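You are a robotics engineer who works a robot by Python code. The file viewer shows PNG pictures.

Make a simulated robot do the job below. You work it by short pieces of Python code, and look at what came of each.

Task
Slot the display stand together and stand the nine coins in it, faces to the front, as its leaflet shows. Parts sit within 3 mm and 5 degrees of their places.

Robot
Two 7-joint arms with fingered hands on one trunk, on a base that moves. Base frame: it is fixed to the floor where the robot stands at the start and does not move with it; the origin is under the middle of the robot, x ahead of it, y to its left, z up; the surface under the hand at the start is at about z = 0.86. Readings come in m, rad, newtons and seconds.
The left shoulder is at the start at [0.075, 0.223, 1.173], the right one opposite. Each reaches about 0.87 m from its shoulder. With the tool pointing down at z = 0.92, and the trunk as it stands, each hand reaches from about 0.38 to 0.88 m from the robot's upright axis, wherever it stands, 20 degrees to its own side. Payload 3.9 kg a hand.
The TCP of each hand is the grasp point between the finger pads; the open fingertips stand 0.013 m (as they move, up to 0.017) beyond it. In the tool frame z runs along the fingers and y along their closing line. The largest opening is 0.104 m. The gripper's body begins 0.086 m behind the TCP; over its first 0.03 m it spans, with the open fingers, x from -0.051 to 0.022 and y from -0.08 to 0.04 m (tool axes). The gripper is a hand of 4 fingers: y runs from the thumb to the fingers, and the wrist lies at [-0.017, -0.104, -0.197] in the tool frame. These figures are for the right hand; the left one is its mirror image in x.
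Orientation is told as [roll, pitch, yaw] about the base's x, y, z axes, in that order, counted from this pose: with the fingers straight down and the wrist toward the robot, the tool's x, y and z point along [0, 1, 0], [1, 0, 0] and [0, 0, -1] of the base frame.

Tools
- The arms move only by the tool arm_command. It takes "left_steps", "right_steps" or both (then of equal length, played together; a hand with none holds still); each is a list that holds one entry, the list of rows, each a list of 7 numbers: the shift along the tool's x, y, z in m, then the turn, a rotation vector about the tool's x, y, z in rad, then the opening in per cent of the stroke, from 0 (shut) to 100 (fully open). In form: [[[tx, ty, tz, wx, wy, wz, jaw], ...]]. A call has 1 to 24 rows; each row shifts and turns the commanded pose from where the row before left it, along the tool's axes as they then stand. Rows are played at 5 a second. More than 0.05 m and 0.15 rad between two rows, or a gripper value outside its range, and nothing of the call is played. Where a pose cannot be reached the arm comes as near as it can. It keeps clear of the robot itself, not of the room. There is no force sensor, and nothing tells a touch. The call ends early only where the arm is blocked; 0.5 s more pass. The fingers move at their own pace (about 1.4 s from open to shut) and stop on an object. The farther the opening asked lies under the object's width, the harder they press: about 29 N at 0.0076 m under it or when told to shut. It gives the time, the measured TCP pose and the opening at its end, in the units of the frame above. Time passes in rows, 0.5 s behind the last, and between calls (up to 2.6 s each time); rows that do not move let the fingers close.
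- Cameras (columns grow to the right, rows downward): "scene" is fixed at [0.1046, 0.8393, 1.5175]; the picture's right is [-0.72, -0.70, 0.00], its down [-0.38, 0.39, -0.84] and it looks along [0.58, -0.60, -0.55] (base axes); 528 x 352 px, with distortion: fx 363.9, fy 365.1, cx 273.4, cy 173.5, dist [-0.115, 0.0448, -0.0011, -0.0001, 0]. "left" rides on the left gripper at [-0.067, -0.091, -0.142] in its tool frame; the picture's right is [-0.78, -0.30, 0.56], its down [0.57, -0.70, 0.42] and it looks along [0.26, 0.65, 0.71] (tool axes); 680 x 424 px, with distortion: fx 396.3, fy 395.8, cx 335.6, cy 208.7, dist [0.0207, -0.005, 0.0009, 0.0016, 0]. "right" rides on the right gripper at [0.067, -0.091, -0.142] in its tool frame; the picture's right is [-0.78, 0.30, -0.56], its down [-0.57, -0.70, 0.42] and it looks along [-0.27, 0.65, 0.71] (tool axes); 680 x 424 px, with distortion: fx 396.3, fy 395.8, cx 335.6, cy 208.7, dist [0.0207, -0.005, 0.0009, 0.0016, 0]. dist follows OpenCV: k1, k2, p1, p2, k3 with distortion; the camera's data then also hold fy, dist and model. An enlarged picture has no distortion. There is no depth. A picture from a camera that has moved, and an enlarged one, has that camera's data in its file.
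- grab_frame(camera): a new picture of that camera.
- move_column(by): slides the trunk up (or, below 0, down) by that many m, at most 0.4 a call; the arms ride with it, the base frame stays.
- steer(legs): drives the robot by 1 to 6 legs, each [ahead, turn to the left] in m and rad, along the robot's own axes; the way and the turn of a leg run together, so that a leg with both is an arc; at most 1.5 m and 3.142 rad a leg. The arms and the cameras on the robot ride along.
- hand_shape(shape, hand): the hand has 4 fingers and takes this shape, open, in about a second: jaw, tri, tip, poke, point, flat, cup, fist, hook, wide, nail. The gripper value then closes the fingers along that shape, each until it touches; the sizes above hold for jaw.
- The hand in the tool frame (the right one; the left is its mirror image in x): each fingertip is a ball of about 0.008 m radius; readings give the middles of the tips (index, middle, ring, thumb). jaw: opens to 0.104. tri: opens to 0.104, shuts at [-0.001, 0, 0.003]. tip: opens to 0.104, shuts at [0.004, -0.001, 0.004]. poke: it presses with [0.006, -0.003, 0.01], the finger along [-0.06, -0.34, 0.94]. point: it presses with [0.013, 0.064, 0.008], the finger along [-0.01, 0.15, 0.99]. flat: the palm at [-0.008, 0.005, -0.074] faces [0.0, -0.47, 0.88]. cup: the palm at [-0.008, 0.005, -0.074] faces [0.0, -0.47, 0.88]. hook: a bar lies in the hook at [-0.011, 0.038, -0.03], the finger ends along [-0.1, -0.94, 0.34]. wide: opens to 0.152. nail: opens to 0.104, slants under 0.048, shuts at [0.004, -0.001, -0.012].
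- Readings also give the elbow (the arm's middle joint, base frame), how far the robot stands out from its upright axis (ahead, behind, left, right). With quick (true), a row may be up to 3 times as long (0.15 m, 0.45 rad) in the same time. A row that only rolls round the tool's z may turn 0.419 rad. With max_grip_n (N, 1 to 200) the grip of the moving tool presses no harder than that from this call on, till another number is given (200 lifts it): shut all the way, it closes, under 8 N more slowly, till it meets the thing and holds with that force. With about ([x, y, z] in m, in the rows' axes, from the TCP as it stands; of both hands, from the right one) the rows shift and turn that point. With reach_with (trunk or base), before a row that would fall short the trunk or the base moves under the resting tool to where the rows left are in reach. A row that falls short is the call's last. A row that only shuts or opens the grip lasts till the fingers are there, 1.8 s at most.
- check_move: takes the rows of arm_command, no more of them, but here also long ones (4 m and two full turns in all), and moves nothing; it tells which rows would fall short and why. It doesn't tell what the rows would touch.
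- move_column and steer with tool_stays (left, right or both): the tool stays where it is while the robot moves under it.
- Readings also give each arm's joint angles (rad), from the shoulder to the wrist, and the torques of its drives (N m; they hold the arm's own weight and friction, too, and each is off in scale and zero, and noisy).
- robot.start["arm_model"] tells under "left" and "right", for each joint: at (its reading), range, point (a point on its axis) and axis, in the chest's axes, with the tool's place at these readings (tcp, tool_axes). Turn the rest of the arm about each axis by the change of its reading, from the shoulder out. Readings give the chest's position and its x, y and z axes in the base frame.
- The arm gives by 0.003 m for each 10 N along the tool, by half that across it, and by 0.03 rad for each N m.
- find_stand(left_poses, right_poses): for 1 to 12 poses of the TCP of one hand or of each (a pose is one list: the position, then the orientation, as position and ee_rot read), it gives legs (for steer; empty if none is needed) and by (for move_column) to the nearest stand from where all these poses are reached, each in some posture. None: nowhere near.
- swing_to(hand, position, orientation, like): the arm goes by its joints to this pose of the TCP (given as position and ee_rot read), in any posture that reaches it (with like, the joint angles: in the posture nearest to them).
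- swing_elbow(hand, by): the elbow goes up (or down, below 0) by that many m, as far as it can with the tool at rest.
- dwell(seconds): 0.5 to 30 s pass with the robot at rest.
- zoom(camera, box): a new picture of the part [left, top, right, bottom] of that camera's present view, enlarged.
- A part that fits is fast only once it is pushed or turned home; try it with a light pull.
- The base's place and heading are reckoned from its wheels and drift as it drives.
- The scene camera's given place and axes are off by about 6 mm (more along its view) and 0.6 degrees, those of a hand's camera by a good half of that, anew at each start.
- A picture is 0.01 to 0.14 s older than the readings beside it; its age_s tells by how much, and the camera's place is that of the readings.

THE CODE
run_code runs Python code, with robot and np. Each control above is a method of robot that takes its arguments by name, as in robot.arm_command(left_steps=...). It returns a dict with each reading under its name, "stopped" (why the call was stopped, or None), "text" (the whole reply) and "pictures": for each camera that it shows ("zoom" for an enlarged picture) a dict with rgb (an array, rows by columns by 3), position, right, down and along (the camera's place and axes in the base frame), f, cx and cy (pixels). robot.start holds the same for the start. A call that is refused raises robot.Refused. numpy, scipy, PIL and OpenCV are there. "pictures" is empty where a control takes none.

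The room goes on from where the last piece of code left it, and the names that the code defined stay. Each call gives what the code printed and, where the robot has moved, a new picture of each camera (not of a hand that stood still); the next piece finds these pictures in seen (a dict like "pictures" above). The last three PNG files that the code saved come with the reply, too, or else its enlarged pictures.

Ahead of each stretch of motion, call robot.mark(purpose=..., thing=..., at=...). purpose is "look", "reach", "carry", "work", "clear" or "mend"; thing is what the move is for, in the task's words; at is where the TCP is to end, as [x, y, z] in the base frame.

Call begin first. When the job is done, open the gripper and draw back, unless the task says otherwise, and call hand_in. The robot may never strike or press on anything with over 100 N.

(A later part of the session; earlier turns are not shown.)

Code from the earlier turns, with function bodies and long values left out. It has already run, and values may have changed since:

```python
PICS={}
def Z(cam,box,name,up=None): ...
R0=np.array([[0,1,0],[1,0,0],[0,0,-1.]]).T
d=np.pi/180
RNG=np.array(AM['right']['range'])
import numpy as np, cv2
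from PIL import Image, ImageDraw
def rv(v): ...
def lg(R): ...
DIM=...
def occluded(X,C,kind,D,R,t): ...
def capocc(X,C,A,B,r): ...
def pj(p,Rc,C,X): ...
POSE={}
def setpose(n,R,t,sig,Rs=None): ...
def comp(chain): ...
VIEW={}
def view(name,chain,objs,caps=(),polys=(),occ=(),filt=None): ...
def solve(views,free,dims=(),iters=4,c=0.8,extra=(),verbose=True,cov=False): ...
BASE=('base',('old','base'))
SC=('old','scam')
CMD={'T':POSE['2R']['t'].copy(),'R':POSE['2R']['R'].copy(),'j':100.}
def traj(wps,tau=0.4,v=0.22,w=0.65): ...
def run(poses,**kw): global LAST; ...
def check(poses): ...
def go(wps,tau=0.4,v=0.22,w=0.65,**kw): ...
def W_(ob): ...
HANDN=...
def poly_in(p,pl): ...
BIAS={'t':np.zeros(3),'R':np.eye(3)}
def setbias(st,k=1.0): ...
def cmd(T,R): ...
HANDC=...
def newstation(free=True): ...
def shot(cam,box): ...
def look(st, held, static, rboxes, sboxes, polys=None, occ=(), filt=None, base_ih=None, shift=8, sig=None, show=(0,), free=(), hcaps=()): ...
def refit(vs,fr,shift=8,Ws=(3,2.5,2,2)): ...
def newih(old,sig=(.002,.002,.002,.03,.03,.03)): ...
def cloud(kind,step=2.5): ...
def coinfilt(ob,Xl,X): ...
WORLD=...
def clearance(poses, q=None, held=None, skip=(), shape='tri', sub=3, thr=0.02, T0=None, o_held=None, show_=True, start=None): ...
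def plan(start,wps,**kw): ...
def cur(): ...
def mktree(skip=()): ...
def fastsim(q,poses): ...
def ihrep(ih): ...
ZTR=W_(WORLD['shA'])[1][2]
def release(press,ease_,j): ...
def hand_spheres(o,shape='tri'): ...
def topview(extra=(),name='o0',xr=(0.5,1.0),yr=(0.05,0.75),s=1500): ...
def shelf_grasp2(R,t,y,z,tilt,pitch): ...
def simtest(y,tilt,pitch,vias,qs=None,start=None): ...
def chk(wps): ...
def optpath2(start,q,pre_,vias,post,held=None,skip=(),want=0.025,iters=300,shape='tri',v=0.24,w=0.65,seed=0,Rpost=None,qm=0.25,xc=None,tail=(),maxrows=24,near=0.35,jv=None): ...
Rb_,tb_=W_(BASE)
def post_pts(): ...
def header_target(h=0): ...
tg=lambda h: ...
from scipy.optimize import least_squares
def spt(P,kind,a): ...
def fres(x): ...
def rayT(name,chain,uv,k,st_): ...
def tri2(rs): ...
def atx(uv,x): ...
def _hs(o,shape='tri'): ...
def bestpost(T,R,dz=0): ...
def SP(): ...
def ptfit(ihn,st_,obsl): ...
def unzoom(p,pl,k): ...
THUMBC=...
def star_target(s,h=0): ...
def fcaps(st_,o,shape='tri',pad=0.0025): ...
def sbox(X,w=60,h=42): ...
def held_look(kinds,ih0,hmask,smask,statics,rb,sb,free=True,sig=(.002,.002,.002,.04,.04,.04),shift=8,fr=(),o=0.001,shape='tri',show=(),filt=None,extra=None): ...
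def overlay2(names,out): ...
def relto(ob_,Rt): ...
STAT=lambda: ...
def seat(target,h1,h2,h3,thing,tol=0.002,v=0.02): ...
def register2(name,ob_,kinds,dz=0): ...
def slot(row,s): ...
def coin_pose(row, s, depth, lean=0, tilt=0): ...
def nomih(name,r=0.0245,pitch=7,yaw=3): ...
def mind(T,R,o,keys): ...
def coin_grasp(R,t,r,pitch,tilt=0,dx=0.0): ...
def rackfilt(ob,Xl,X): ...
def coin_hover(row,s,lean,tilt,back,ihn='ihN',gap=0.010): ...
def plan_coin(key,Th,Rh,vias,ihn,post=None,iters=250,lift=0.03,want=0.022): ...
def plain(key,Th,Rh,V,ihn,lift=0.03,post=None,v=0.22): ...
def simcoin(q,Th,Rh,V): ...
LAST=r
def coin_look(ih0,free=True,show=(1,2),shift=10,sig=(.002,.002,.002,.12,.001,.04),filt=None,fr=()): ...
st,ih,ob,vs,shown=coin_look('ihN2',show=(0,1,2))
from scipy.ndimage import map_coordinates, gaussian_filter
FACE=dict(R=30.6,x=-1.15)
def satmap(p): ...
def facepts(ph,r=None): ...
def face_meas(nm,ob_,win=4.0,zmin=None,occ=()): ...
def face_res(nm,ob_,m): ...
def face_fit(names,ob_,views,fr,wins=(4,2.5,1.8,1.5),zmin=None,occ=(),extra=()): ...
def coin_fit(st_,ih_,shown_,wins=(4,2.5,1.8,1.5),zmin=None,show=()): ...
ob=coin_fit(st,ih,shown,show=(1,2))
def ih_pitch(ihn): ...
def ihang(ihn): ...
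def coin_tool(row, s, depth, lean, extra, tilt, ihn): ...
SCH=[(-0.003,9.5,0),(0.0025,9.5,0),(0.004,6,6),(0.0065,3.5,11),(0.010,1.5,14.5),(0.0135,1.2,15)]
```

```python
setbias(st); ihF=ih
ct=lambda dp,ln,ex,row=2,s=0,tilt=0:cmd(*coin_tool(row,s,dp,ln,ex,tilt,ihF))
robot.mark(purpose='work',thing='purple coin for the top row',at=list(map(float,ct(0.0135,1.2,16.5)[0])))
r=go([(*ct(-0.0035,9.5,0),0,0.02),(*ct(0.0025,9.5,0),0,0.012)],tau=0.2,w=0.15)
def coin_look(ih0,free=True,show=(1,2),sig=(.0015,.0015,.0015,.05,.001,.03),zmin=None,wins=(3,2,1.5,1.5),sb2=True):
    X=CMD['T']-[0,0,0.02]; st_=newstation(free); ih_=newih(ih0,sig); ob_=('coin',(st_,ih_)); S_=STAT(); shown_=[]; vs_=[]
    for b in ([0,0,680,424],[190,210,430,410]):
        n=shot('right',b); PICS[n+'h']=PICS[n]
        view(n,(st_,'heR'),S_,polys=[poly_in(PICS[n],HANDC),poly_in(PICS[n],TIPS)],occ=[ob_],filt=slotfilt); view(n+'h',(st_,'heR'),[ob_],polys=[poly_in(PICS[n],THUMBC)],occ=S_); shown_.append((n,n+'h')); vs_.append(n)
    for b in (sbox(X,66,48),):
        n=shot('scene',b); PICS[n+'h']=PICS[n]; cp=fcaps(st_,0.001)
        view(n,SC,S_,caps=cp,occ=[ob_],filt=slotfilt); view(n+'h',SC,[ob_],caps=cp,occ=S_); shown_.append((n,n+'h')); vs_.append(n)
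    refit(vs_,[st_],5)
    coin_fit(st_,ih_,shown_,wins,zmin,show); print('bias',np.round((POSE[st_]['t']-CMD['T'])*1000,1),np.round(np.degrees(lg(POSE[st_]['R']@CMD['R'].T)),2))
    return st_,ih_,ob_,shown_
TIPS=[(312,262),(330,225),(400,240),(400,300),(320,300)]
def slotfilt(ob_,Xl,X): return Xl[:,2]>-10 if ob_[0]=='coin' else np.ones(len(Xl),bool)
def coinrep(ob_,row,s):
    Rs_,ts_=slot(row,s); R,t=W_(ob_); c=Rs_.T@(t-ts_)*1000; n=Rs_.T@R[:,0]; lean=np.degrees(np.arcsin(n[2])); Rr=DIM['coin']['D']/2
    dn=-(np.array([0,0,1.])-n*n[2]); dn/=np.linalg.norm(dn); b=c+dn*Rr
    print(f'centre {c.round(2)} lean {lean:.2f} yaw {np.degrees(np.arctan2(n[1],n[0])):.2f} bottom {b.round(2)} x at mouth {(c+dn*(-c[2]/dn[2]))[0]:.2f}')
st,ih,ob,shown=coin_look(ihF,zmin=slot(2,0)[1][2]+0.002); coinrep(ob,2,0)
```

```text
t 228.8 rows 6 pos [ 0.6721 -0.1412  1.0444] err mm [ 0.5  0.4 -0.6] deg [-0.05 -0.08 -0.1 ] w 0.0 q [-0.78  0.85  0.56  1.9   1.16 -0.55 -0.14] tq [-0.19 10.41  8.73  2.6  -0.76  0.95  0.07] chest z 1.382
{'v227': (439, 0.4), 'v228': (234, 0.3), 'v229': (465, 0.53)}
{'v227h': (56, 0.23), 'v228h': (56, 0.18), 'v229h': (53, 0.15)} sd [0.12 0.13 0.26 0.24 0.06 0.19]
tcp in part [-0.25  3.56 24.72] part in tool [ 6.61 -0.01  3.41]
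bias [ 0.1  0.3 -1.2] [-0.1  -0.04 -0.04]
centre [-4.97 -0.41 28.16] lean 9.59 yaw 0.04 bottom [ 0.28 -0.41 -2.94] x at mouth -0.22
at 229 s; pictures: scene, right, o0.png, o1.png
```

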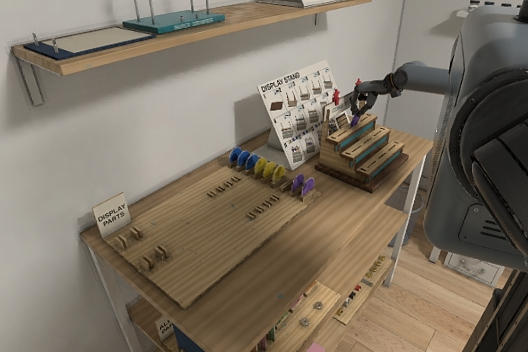

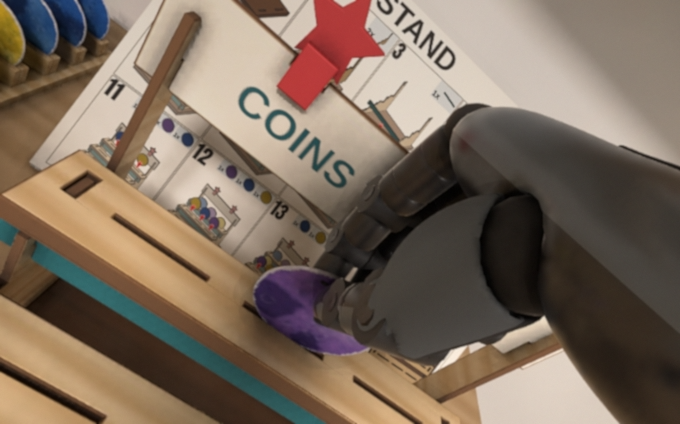

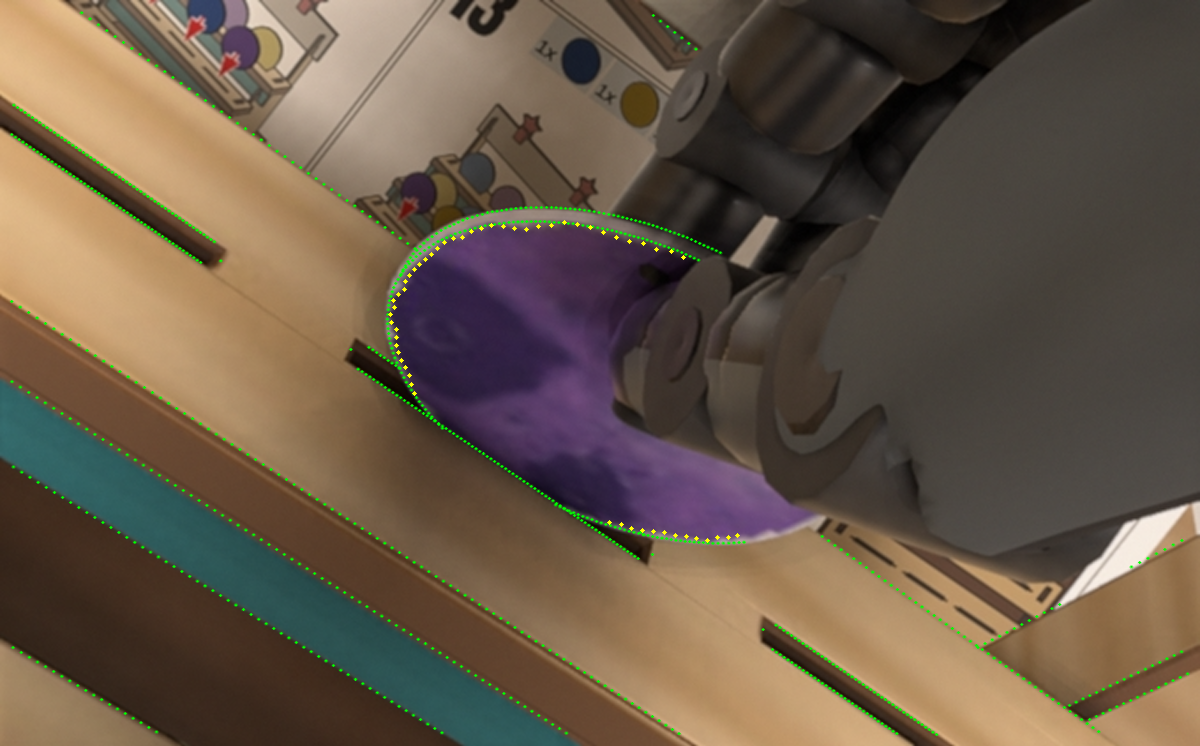

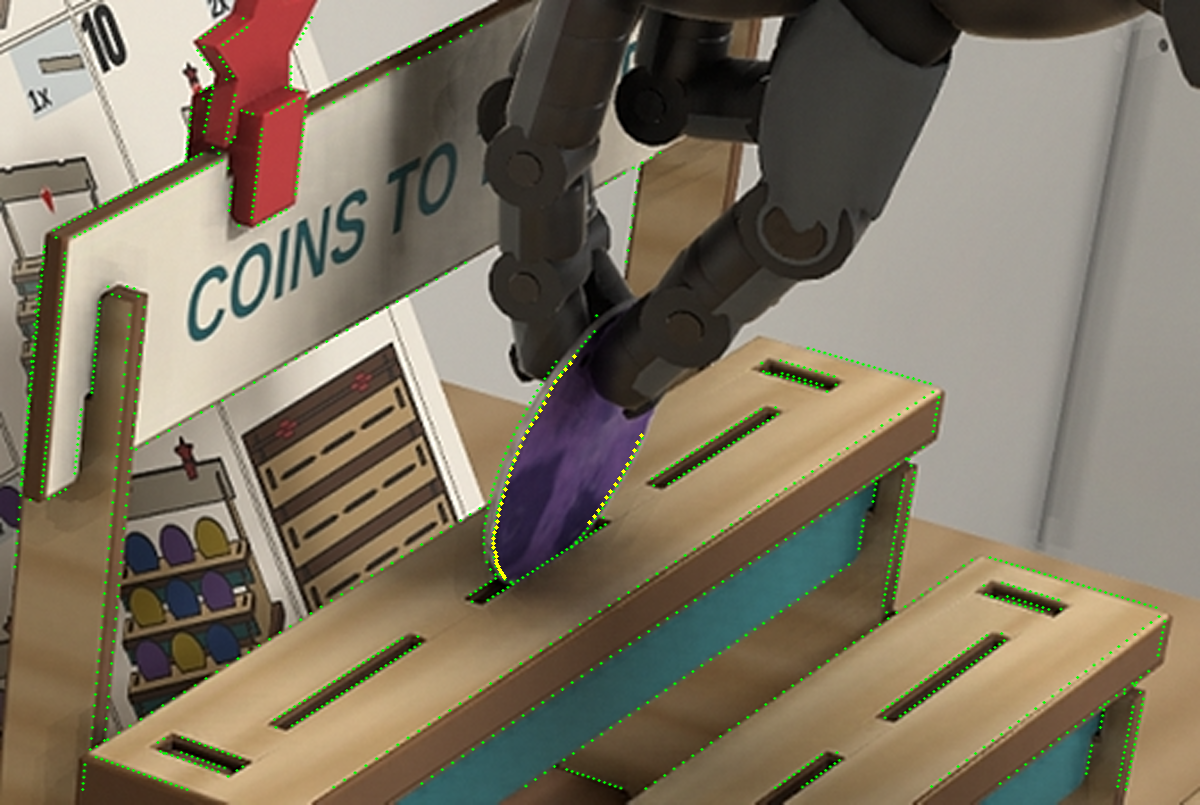

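```python
setbias(st); ihF=ih
r=go([(*ct(0.004,6,6.5),0,0.02),(*ct(0.0065,3.5,12),0,0.02),(*ct(0.0095,1.5,15.5),0,0.015),(*ct(0.013,1.2,16.5),0,0.012)],tau=0.2,w=0.25); print(r['right_fingertips'])
Rq=rv([16.5*d,0,0]); c0=np.array([0,0,0.0035]); setpose('ihX',Rq@POSE[ihF]['R'],c0+Rq@(POSE[ihF]['t']-c0),[.001]*3+[.03]*3)
st,ih,ob,shown=coin_look('ihX',free=False,zmin=slot(2,0)[1][2]+0.002); coinrep(ob,2,0)
print(mind(POSE[st]['t'],POSE[st]['R'],0.0,['Phdr']))
```

```text
t 230.3 rows 6 pos [ 0.6778 -0.1404  1.0374] err mm [-1.   0.5  1.9] deg [ 0.16 -0.05 -0.03] w 0.0 q [-0.77  0.79  0.54  1.87  1.28 -0.4  -0.3 ] tq [-1.73  9.81  6.9   2.53 -0.57  0.69  0.08] chest z 1.3824
[[0.0074, 0.0071, 0.0041], [-0.0104, 0.0073, 0.0042], [-0.0299, -0.0045, -0.0641], [-0.0008, -0.0067, 0.003]]
{'v231': (382, 0.41), 'v232': (179, 0.27), 'v233': (465, 0.61)}
{'v231h': (40, 0.23), 'v232h': (41, 0.23), 'v233h': (38, 0.11)} sd [0.1  0.11 0.28 0.47 0.06 0.27]
tcp in part [-1.4   3.8  25.04] part in tool [21.69 -0.66  2.42]
bias [-0.5  0.3  0.9] [ 0.06 -0.11 -0.  ]
centre [ 0.01 -0.24 20.13] lean 2.71 yaw 0.96 bottom [  1.5   -0.21 -11.38] x at mouth 0.96
{'Phdr': (np.float64(5.3), 'middle')}
at 230 s; pictures: scene, right, o0.png, o1.png
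```

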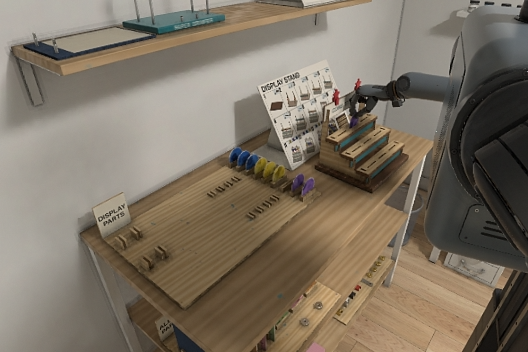

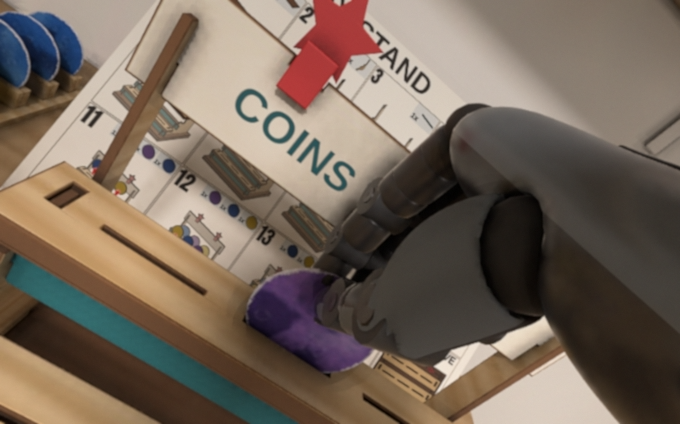

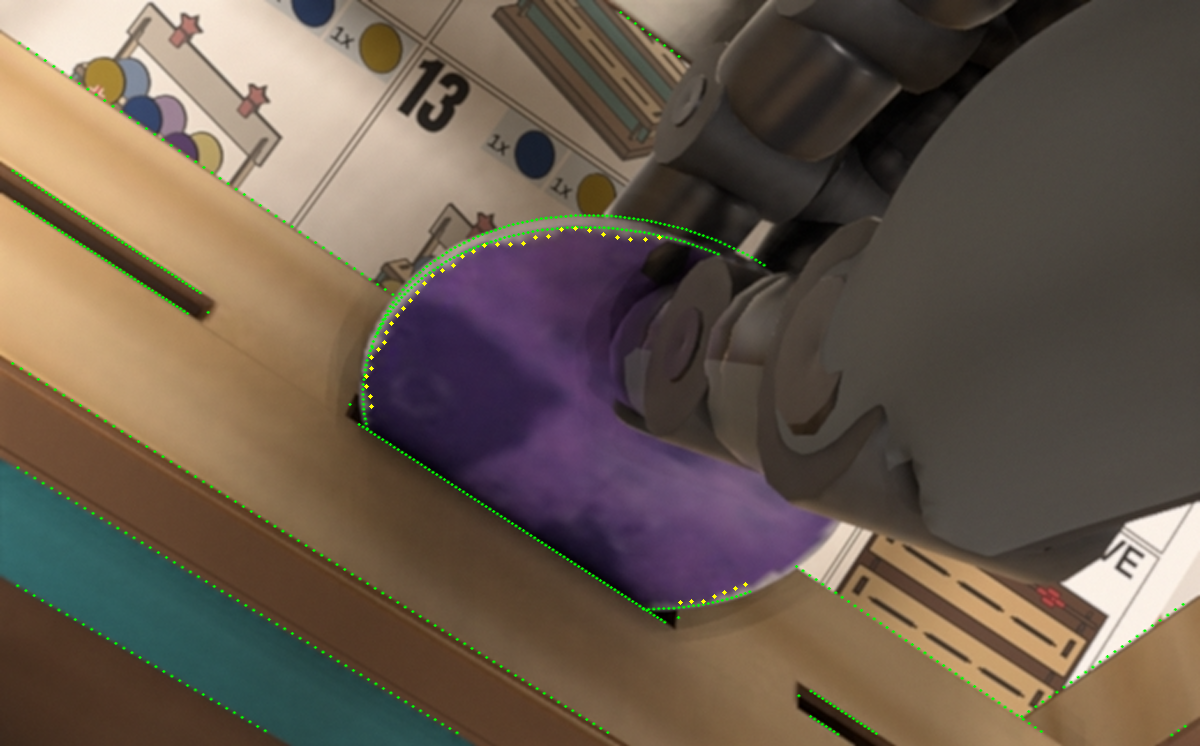

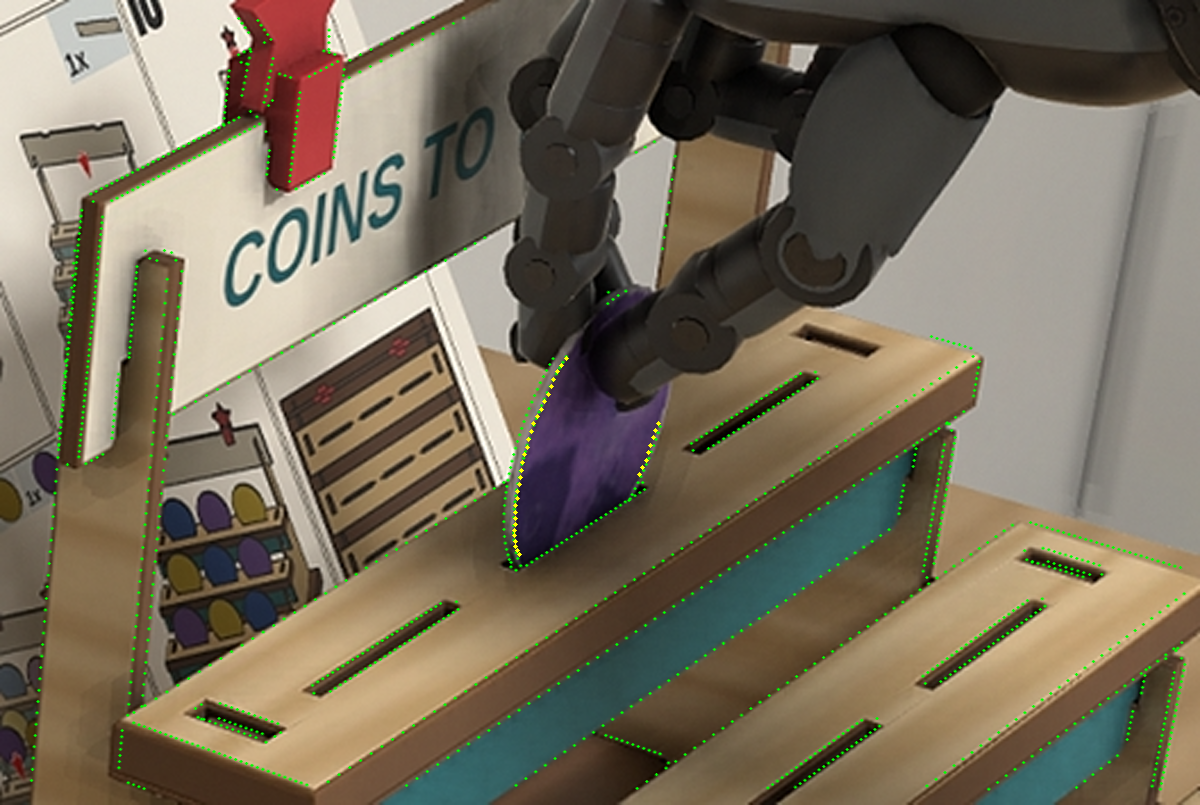

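```python
def optplain(start,q,pre_,vias,post,held=None,skip=(),want=0.022,iters=200,v=0.22,qm=0.25,xc=None,jv=None,near=0.35,seed=0,tail=()):
    # position vias; the hand turns steadily from the last 'pre' pose to the first 'post' pose
    tree=mktree(skip); rg=np.random.default_rng(seed); jv=post[0][2] if jv is None else jv; SS={}; H=None
    if held:
        H=cloud(held[0],6); _,i=np.unique(np.round(H/0.008).astype(int),axis=0,return_index=True); H=H[i]@held[1].T+held[2]
    a=pre_[-1] if pre_ else start; b=post[0]; ends=[start[0],np.array(post[-1][0])]; dR=lg(b[1]@a[1].T)
    def wps(X):
        L=np.cumsum(np.linalg.norm(np.diff(np.vstack([a[0],X,b[0]]),axis=0),axis=1)); f=L[:-1]/L[-1]
        return list(pre_)+[(x,rv(dR*s)@a[1],jv) for x,s in zip(X,f)]+list(post)
    def cost(X):
        ps=plan(start,wps(X),v=v); Q,E,err=fastsim(q,ps+list(tail))
        mg=np.minimum(Q-RNG[:,0],RNG[:,1]-Q); mg[:,3]=np.minimum(mg[:,3]+0.08,Q[:,3]-0.35)
        c=(np.maximum(0,qm-mg)**2).sum()*60+max(0,err-0.003)*200
        Ts=np.array([start[0]]+[p[0] for p in ps]); c+=np.linalg.norm(np.diff(Ts,axis=0),axis=1).sum()*6+(np.diff(Ts,2,axis=0)**2).sum()*150
        if xc: c+=xc(Q,E)
        P_=[];R_=[];Wt=[];prev=start
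        for (T,R,j),e in zip(ps,E):
            for s in (0.5,1):
                Tm=prev[0]+(T-prev[0])*s; Rm=R if s==1 else rv(lg(R@prev[1].T)*s)@prev[1]; k=int(j)
                if k not in SS: SS[k]=hand_spheres(k*0.00104)[0][::2]
                S=SS[k]; X3=[S[:,:3]@Rm.T+Tm]; r=[S[:,3]]
                if H is not None: X3.append(H@Rm.T+Tm); r.append(np.zeros(len(H)))
                X3=np.vstack(X3); P_.append(X3); R_.append(np.concatenate(r))
                dn=min(np.linalg.norm(Tm-e_) for e_ in ends); Wt.append(np.full(len(X3),min(want,max(0,dn-0.02)*near)))
            prev=(T,R,j)
        dd=tree.query(np.vstack(P_),distance_upper_bound=0.08)[0]-np.concatenate(R_); pen=np.maximum(0,np.concatenate(Wt)-dd)
        return c+pen.max()*150+(pen**2).sum()*300
    X=np.array(vias,float); c=cost(X); f=1.0
    for it in range(iters):
        Y=X+rg.normal(size=X.shape)*0.015*f*(rg.random(X.shape)<0.5); cy=cost(Y)
        if cy<c: X,c=Y,cy; f=min(f*1.25,1.2)
        else: f=max(f*0.97,0.2)
    print('cost',round(c,2),np.round(X,3).tolist()); return wps(X)
def reg_coin(row,s,dep=0.0114):
    R,t=coin_pose(row,s,dep); nm=f'k{row}{s+1}'; setpose('p_'+nm,Rb_.T@R,Rb_.T@(t-tb_),[.001,.001,.002,.001,.04,.02]); WORLD['P'+nm]=('coin',BASE[1]+('p_'+nm,)); return nm
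def plan_fetch(key,pitch,vias,ease_,jrel=8,jpre=9,out=None,iters=150):
    R_,t_=W_(WORLD[key]); Tg,Rg=coin_grasp(R_,t_,0.025,pitch)
    s0=(CMD['T']+[0,0,ease_],CMD['R'].copy(),jrel)
    pre=out or [(s0[0]+Rb_@[-0.001,0,0.026],s0[1],jrel,0.08)]
    post=[(Tg+[0,-0.008,0.052],Rg,jpre),(Tg+[0,0,0.026],Rg,jpre,0.1)]
    w=optplain(s0,LAST['right_joint angles'],pre,vias,post,iters=iters)
    p1=plan(s0,w,v=0.22); s1=clearance(p1,start=s0,thr=0.018,sub=6); p2=plan(p1[-1],[(Tg,Rg,jpre,0.06)]); clearance(p2,q=s1[-1][0],start=p1[-1],thr=0.008); c=check(p1+p2); print(c)
    return p1,c,Tg
nm=reg_coin(2,0); BIAS['t']*=0;BIAS['R']=np.eye(3)
p1,c,Tg=plan_fetch('c3',11,[[0.645,-0.11,1.085],[0.645,-0.02,1.08],[0.70,0.08,1.03]],0.002,jrel=8,jpre=8)
print(np.round([q[0] for q in p1],3))
```

```text
cost 2.54 [[0.662, -0.115, 1.053], [0.633, -0.019, 1.05], [0.663, 0.065, 1.021]]
 rows 14 close: {'index-Pk21': (np.float64(0.9), 0), 'middle-Pk21': (np.float64(2.0), 0), 'middle-Phdr': (np.float64(2.9), 0), 'thumb-Pk21': (np.float64(2.9), 0), 'thumb-c3': (np.float64(9.9), 13), 'index-c3': (np.float64(13.9), 13), 'middle-c3': (np.float64(14.3), 13), 'index-Phdr': (np.float64(15.6), 0)}
 margins [0.34 0.72 1.99 0.25 1.57 1.1  2.7 ] end q [-0.17  0.32  0.02  1.84  0.09 -0.86  0.3 ] elbow [0.27 0.06 1.11]
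 rows 5 close: {'thumb-c3': (np.float64(2.5), 4), 'middle-c4': (np.float64(2.9), 4), 'index-c3': (np.float64(3.0), 3), 'middle-c3': (np.float64(3.9), 3)}
 margins [0.98 0.7  2.55 0.68 2.77 1.16 2.7 ] end q [-0.17  0.3   0.01  1.76  0.07 -0.78  0.3 ] elbow [0.27 0.07 1.1 ]
every row is in reach
[[ 0.679 -0.141  1.041]
 [ 0.678 -0.14   1.051]
 [ 0.671 -0.128  1.056]
 [ 0.659 -0.099  1.054]
 [ 0.646 -0.061  1.051]
 [ 0.64  -0.022  1.047]
 [ 0.645  0.015  1.038]
 [ 0.66   0.05   1.025]
 [ 0.681  0.082  1.012]
 [ 0.708  0.109  0.998]
 [ 0.733  0.134  0.984]
 [ 0.746  0.15   0.968]
 [ 0.748  0.155  0.956]
 [ 0.748  0.157  0.952]]
at 230 s; pictures: scene
```

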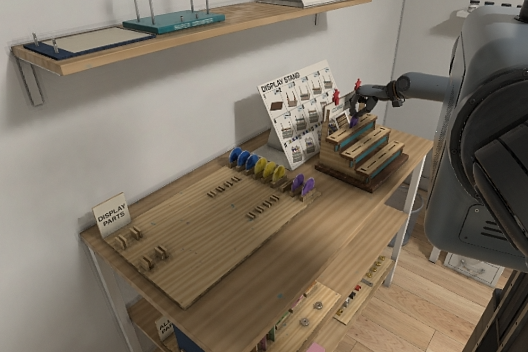

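```python
def plan_fetch(key,pitch,vias,ease_,jrel=8,jpre=8,out=None,iters=0,lift=0.032):
    R_,t_=W_(WORLD[key]); Tg,Rg=coin_grasp(R_,t_,0.025,pitch)
    s0=(CMD['T']+[0,0,ease_],CMD['R'].copy(),jrel)
    pre=out or [(s0[0]+Rb_@[-0.001,0,lift],s0[1],jrel,0.07)]
    post=[(Tg+[0,-0.008,0.052],Rg,jpre),(Tg+[0,0,0.026],Rg,jpre,0.1)]
    w=optplain(s0,LAST['right_joint angles'],pre,vias,post,iters=iters)
    p1=plan(s0,w,v=0.22); s1=clearance(p1,start=s0,thr=0.018,sub=6); clearance(p1[3:],q=s1[2][0],start=p1[2],thr=0.02,sub=6); p2=plan(p1[-1],[(Tg,Rg,jpre,0.06)]); clearance(p2,q=s1[-1][0],start=p1[-1],thr=0.008); c=check(p1+p2); print(c)
    return p1,c,Tg
p1,c,Tg=plan_fetch('c3',11,[[0.652,-0.115,1.075],[0.636,-0.02,1.06],[0.675,0.07,1.025]],0.002)
print(np.round([q[0] for q in p1[:5]],3)); assert 'every row' in c
robot.mark(purpose='clear',thing='purple coin for the top row',at=list(map(float,CMD['T']+[0,0,0.032])))
r=release(0,0.002,8); print(r['right_fingertips'])
robot.mark(purpose='reach',thing='yellow coin for the top row',at=list(map(float,Tg)))
r=run(p1); print(r['right_elbow'])
def rack_look(key,show=(1,)):
    st_=newstation(); k=int(key[1]); KS=[f'c{i}' for i in range(k-1,k+3) if f'c{i}' in WORLD]
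    vs_=look(st_,None,[WORLD[q] for q in KS],[[0,0,680,424],[170,190,420,400]],[],polys=[HANDN],filt=coinfilt,show=show,shift=6)
    R_,t_=W_(WORLD[key]); Rs,ts=comp((st_,)); print('tcp in coin',np.round(R_.T@(ts-t_)*1000,1),'bias',np.round((ts-CMD['T'])*1000,1)); return st_
st=rack_look('c3')
p=Z('scene',[310,72,410,172],'o1',2.2)
```

```text
cost 2.89 [[0.652, -0.115, 1.075], [0.636, -0.02, 1.06], [0.675, 0.07, 1.025]]
 rows 14 close: {'index-Pk21': (np.float64(0.9), 0), 'middle-Pk21': (np.float64(2.0), 0), 'middle-Phdr': (np.float64(2.9), 0), 'thumb-Pk21': (np.float64(2.9), 0), 'thumb-c3': (np.float64(9.9), 13), 'index-c3': (np.float64(13.9), 13), 'middle-c3': (np.float64(14.3), 13), 'index-Phdr': (np.float64(15.4), 1)}
 margins [0.3  0.74 1.96 0.25 1.57 1.11 2.67] end q [-0.18  0.34  0.    1.84  0.09 -0.85  0.33] elbow [0.27 0.05 1.11]
 rows 11 close: {'thumb-c3': (np.float64(9.9), 10), 'middle-Phdr': (np.float64(10.4), 0), 'index-c3': (np.float64(13.9), 10), 'middle-c3': (np.float64(14.3), 10), 'thumb-Pk21': (np.float64(15.1), 0), 'middle-Pk21': (np.float64(16.0), 0), 'index-Pk21': (np.float64(18.7), 0)}
 margins [0.3  0.74 1.96 0.25 1.72 1.11 2.67] end q [-0.18  0.34  0.    1.84  0.09 -0.85  0.33] elbow [0.27 0.05 1.11]
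 rows 5 close: {'thumb-c3': (np.float64(2.5), 4), 'middle-c4': (np.float64(2.9), 4), 'index-c3': (np.float64(3.0), 3), 'middle-c3': (np.float64(3.9), 3)}
 margins [0.98 0.72 2.56 0.68 2.77 1.16 2.67] end q [-0.17  0.32 -0.01  1.76  0.07 -0.78  0.33] elbow [0.27 0.06 1.11]
every row is in reach
[[ 0.679 -0.141  1.041]
 [ 0.678 -0.141  1.051]
 [ 0.675 -0.137  1.064]
 [ 0.661 -0.118  1.071]
 [ 0.647 -0.082  1.07 ]]
t 231.9 rows 2 pos [ 0.6783 -0.1408  1.0374] err mm [-0.5  0.1 -0.1] deg [ 0.15  0.06 -0.03] w 0.0079 q [-0.77  0.79  0.55  1.87  1.28 -0.4  -0.3 ] tq [-0.75  9.67  7.91  3.11 -0.7   0.95  0.1 ] chest z 1.3834
[[0.0081, 0.0127, 0.0028], [-0.0119, 0.0125, 0.0039], [-0.03, -0.0072, -0.0546], [-0.0001, -0.0129, 0.0038]]
t 235.0 rows 14 pos [0.7472 0.1569 0.9513] err mm [-0.6  0.1 -0.9] deg [-0.22 -0.04 -0.12] w 0.0079 q [-0.17  0.34 -0.    1.83  0.08 -0.85  0.34] tq [ 6.42  4.57  3.53  7.35 -1.19  0.94  0.16] chest z 1.3834
[0.2712, 0.0534, 1.1093]
{'v234': (64, 0.79), 'v235': (86, 0.73)}
tcp in coin [-1.   3.4 50.5] bias [-0.7  1.3 -0.5]
at 235 s; pictures: scene, right, o0.png, o1.png
```

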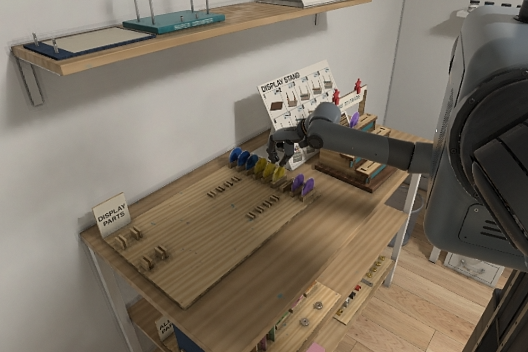

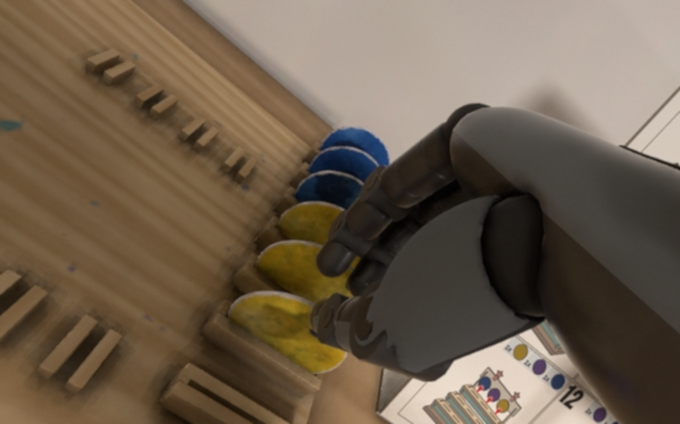

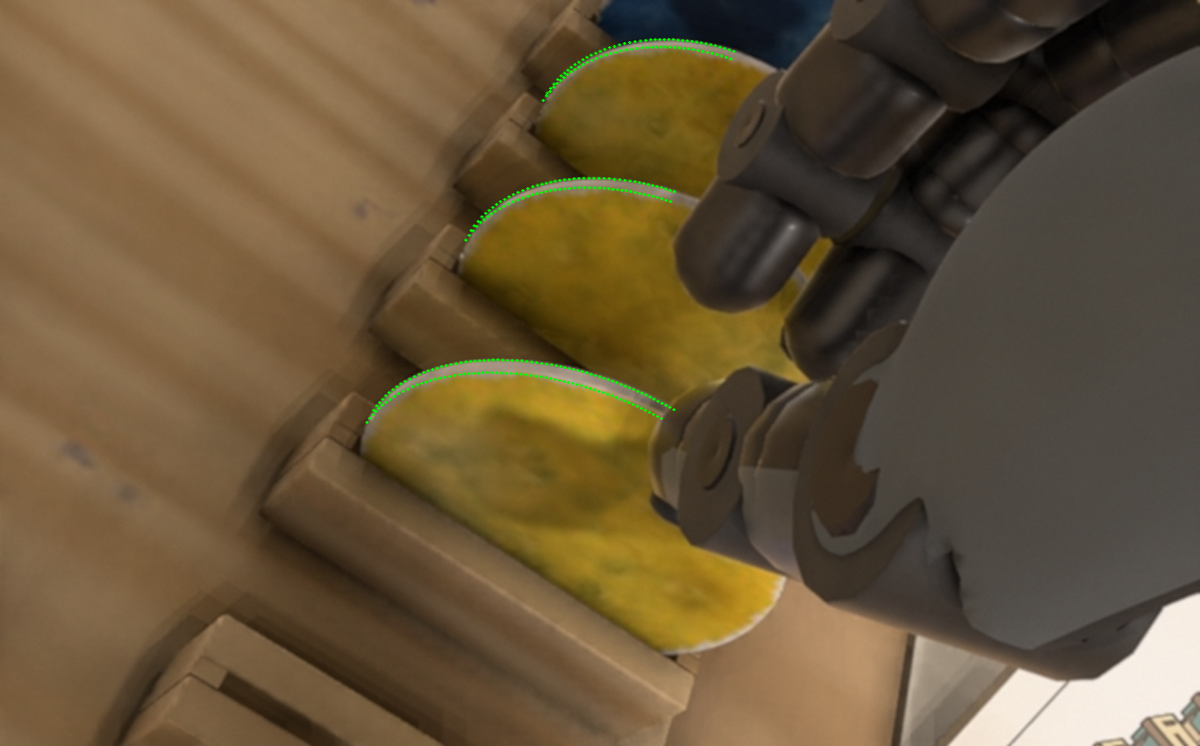

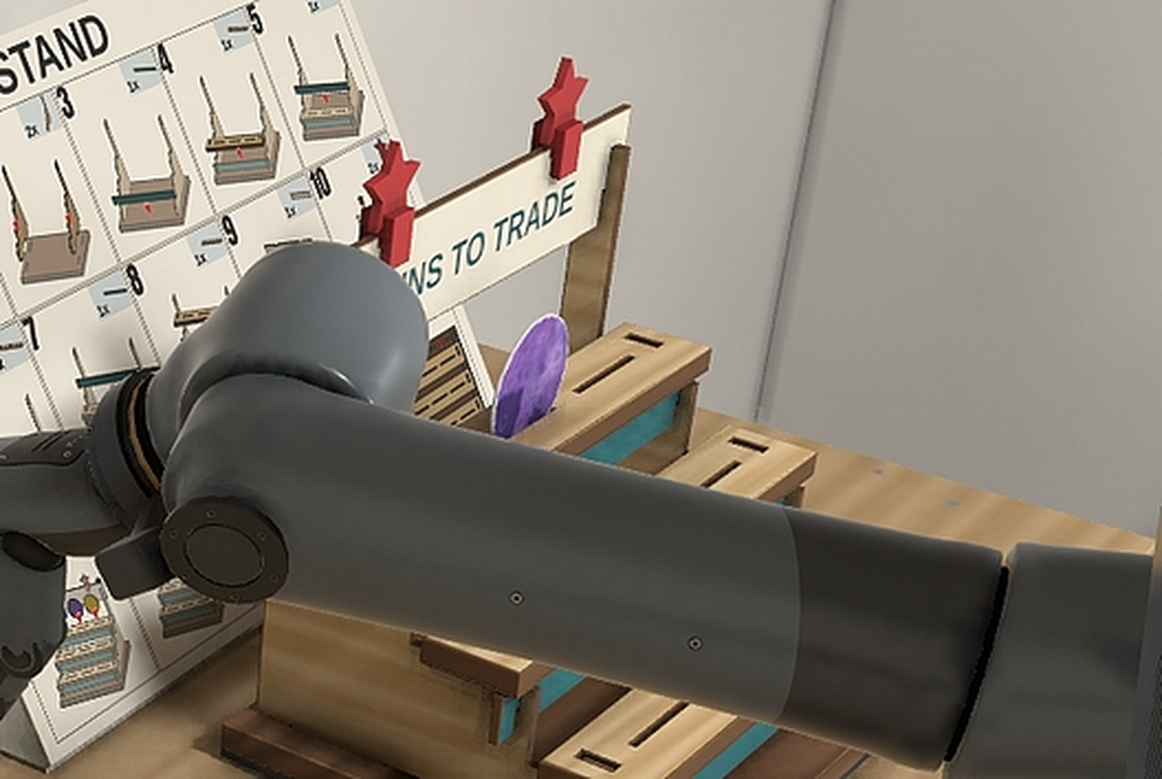

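```python
def grip_coin(key,st_,pitch,tilt=0):
    setbias(st_,0.8); R_,t_=W_(WORLD[key]); Tg,Rg=cmd(*coin_grasp(R_,t_,0.025,pitch,tilt,dx=-0.0003)); j=CMD['j']
    wp=[(Tg+[0,0,0.018],Rg,j,0.04)] if np.linalg.norm(lg(Rg@CMD['R'].T))>0.05 else []
    poses=traj(wp+[(Tg,Rg,j,0.045)],tau=0.3,w=0.5); clearance(poses,thr=0.006); poses.append((Tg,Rg,0.0)); c=check(poses); assert 'every row' in c,c
    r=run(poses); print(r['right_fingertips']); BIAS['t']*=0;BIAS['R']=np.eye(3)
grip_coin('c3',st,11,15)
nomih('ihN',0.0245,6.7,3.4)
Th,Rh=coin_hover(2,-1,9.5,15,0.004)
def plan_put(key,Th,Rh,vias,iters=150,lift=0.03,post=None):
    H=('coin',POSE['ihN']['R'],POSE['ihN']['t'])
    post=post or [(Th+Rb_@[-0.014,0.012,0.018],Rh,0),(Th,Rh,0,0.1)]
    w=optplain(cur(),LAST['right_joint angles'],[(CMD['T']+[0,0,lift],CMD['R'],0,0.07)],vias,post,held=H,skip=(key,),iters=iters)
    p=traj(w,v=0.22); clearance(p,held=H,skip=(key,),thr=0.02,sub=5); c=check(p); print(c,Th,np.round([q[0] for q in p[::2]],3).tolist()); return p,c
p3,c=plan_put('c3',Th,Rh,[[0.69,0.08,1.05],[0.635,-0.02,1.075],[0.63,-0.14,1.08]])
for dp,ln,ex in [(-0.003,9.5,0),(0.0025,9.5,0),(0.004,6,6.5),(0.0065,3.5,12),(0.0095,1.5,15.5),(0.013,1.2,16.5)]:
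    T,R=coin_tool(2,-1,dp,ln,ex,15,'ihN'); print(dp,mind(T,R,0.008 if dp>0.012 else 0,['Phdr','Pst1','Pst1f','sR','Pk21']))
for h in (0.01,0.02,0.032): print(h,mind(T+Rb_@[-0.001,0,h],R,0.008,['Phdr','Pst1','Pst1f','sR','Pk21']))
```

```text
rows 7 close: {'thumb-c3': (np.float64(2.3), 6), 'index-c3': (np.float64(3.1), 6), 'middle-c4': (np.float64(3.3), 6), 'middle-c3': (np.float64(4.1), 5)}
 margins [0.95 0.75 2.49 0.68 2.37 1.17 2.67] end q [-0.2   0.41  0.07  1.75  0.49 -0.69  0.25] elbow [0.27 0.03 1.12]
t 237.5 rows 8 pos [0.7485 0.1483 0.9263] err mm [-0.2 -0.9  0. ] deg [-0.05  0.09 -0.06] w 0.0002 q [-0.2   0.41  0.06  1.75  0.48 -0.7   0.26] tq [ 6.66  6.36  4.32  6.63 -0.76  1.03  0.08] chest z 1.3834
[[0.0069, 0.0081, 0.0038], [-0.0112, 0.0067, 0.004], [-0.03, -0.0074, -0.0553], [0.0001, -0.007, 0.0027]]
cost 3.13 [[0.662, 0.066, 1.045], [0.627, -0.035, 1.072], [0.64, -0.151, 1.076]]
 rows 16 close: {'HELD-rack': (np.float64(0.0), 0), 'middle-c4': (np.float64(6.3), 0), 'HELD-Psh3': (np.float64(10.0), 15), 'middle-Phdr': (np.float64(10.4), 15), 'index-c4': (np.float64(14.4), 0), 'middle-Pst1f': (np.float64(15.2), 14), 'HELD-Pk21': (np.float64(16.2), 15)}
 margins [0.36 0.81 1.72 0.28 1.16 1.01 2.34] end q [-0.51  0.86  0.82  1.4   1.7  -1.   -0.66] elbow [ 0.24 -0.1   1.23]
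every row is in reach [ 0.6711 -0.2231  1.0562] [[0.749, 0.149, 0.93], [0.745, 0.146, 0.955], [0.706, 0.108, 1.0], [0.661, 0.055, 1.045], [0.634, -0.02, 1.067], [0.635, -0.103, 1.075], [0.65, -0.185, 1.075], [0.668, -0.221, 1.06]]
-0.003 {'Phdr': (np.float64(5.4), 'middle'), 'Pst1': (np.float64(15.1), 'middle'), 'Pst1f': (np.float64(12.2), 'middle'), 'sR': (np.float64(12.5), 'middle'), 'Pk21': (np.float64(40.8), 'index')}
0.0025 {'Phdr': (np.float64(4.6), 'middle'), 'Pst1': (np.float64(17.3), 'middle'), 'Pst1f': (np.float64(11.9), 'middle'), 'sR': (np.float64(11.2), 'middle'), 'Pk21': (np.float64(38.4), 'index')}
0.004 {'Phdr': (np.float64(3.9), 'middle'), 'Pst1': (np.float64(17.7), 'middle'), 'Pst1f': (np.float64(12.7), 'middle'), 'sR': (np.float64(9.9), 'middle'), 'Pk21': (np.float64(38.4), 'index')}
0.0065 {'Phdr': (np.float64(4.3), 'middle'), 'Pst1': (np.float64(19.2), 'middle'), 'Pst1f': (np.float64(13.7), 'middle'), 'sR': (np.float64(9.1), 'middle'), 'Pk21': (np.float64(37.9), 'index')}
0.0095 {'Phdr': (np.float64(4.0), 'middle'), 'Pst1': (np.float64(20.9), 'middle'), 'Pst1f': (np.float64(13.4), 'index'), 'sR': (np.float64(8.5), 'middle'), 'Pk21': (np.float64(37.1), 'index')}
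0.013 {'Phdr': (np.float64(2.5), 'middle'), 'Pst1': (np.float64(21.8), 'middle'), 'Pst1f': (np.float64(11.8), 'index'), 'sR': (np.float64(7.8), 'middle'), 'Pk21': (np.float64(37.3), 'index')}
0.01 {'Phdr': (np.float64(3.4), 'middle'), 'Pst1': (np.float64(16.6), 'middle'), 'Pst1f': (np.float64(12.0), 'index'), 'sR': (np.float64(8.7), 'middle'), 'Pk21': (np.float64(41.0), 'index')}
0.02 {'Phdr': (np.float64(3.2), 'middle'), 'Pst1': (np.float64(13.6), 'middle'), 'Pst1f': (np.float64(11.3), 'middle'), 'sR': (np.float64(11.9), 'middle'), 'Pk21': (np.float64(45.9), 'index')}
0.032 {'Phdr': (np.float64(4.9), 'middle'), 'Pst1': (np.float64(11.8), 'middle'), 'Pst1f': (np.float64(9.2), 'middle'), 'sR': (np.float64(15.9), 'middle'), 'Pk21': (np.float64(52.0), 'thumb')}
at 237 s; pictures: scene, right
```

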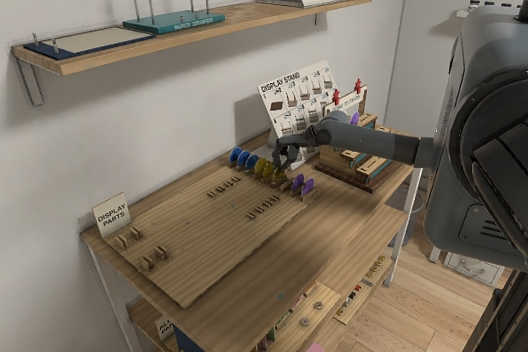

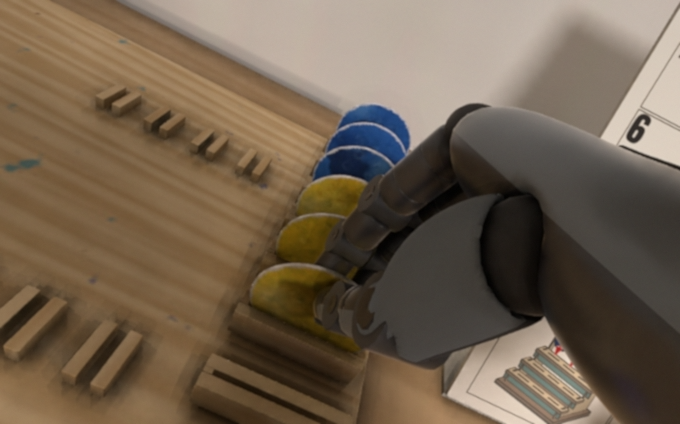

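```python
robot.mark(purpose='carry',thing='yellow coin for the top row',at=list(map(float,Th)))
del WORLD['c3']; r=run(p3); print(r['right_fingertips'],r['right_elbow'])
st,ih,ob,shown=coin_look('ihN',sig=(.002,.002,.002,.06,.001,.04),wins=(4,2.5,1.8,1.5)); coinrep(ob,2,-1)
def placed_fit(nm,shown_,row,s,show=None):
    ob_=WORLD['P'+nm]; names=[x[0] for x in shown_]
    face_fit(names,ob_,[],['p_'+nm],(3,2,1.5),slot(row,s)[1][2]+0.002,occ=[o for o in STAT() if o[0]=='coin']+[ob]); coinrep(ob_,row,s)
placed_fit('k21',shown,2,0)
```

```text
t 241.0 rows 16 pos [ 0.6711 -0.2247  1.0565] err mm [-0.  -1.6  0.3] deg [0.02 0.18 0.26] w 0.0002 q [-0.5   0.85  0.83  1.4   1.68 -1.02 -0.66] tq [-0.31 14.47  7.35  4.85 -0.04  0.67  0.05] chest z 1.3832
[[0.0069, 0.0081, 0.0038], [-0.0112, 0.0067, 0.004], [-0.0299, -0.005, -0.0635], [0.0001, -0.007, 0.0027]] [0.2382, -0.0945, 1.2288]
{'v237': (424, 0.43), 'v238': (236, 0.59), 'v239': (308, 0.45)}
{'v237h': (67, 0.18), 'v238h': (79, 0.19), 'v239h': (81, 0.11)} sd [0.1  0.1  0.18 0.18 0.06 0.16]
tcp in part [-0.94  2.26 24.33] part in tool [8.44 0.06 5.28]
bias [-0.2  0.  -0.1] [0.05 0.04 0.3 ]
centre [-10.95  -0.19  40.99] lean 7.29 yaw -1.07 bottom [-6.95 -0.27  9.7 ] x at mouth -5.71
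{'v237': (83, 0.2), 'v238': (44, 0.16), 'v239': (83, 0.11)} sd [0.09 0.07 0.13 0.06 0.27 0.16]
centre [-0.01 -0.56 19.95] lean 2.42 yaw 0.91 bottom [  1.32  -0.54 -11.56] x at mouth 0.83
at 241 s; pictures: scene, right, o0.png, o1.png
```

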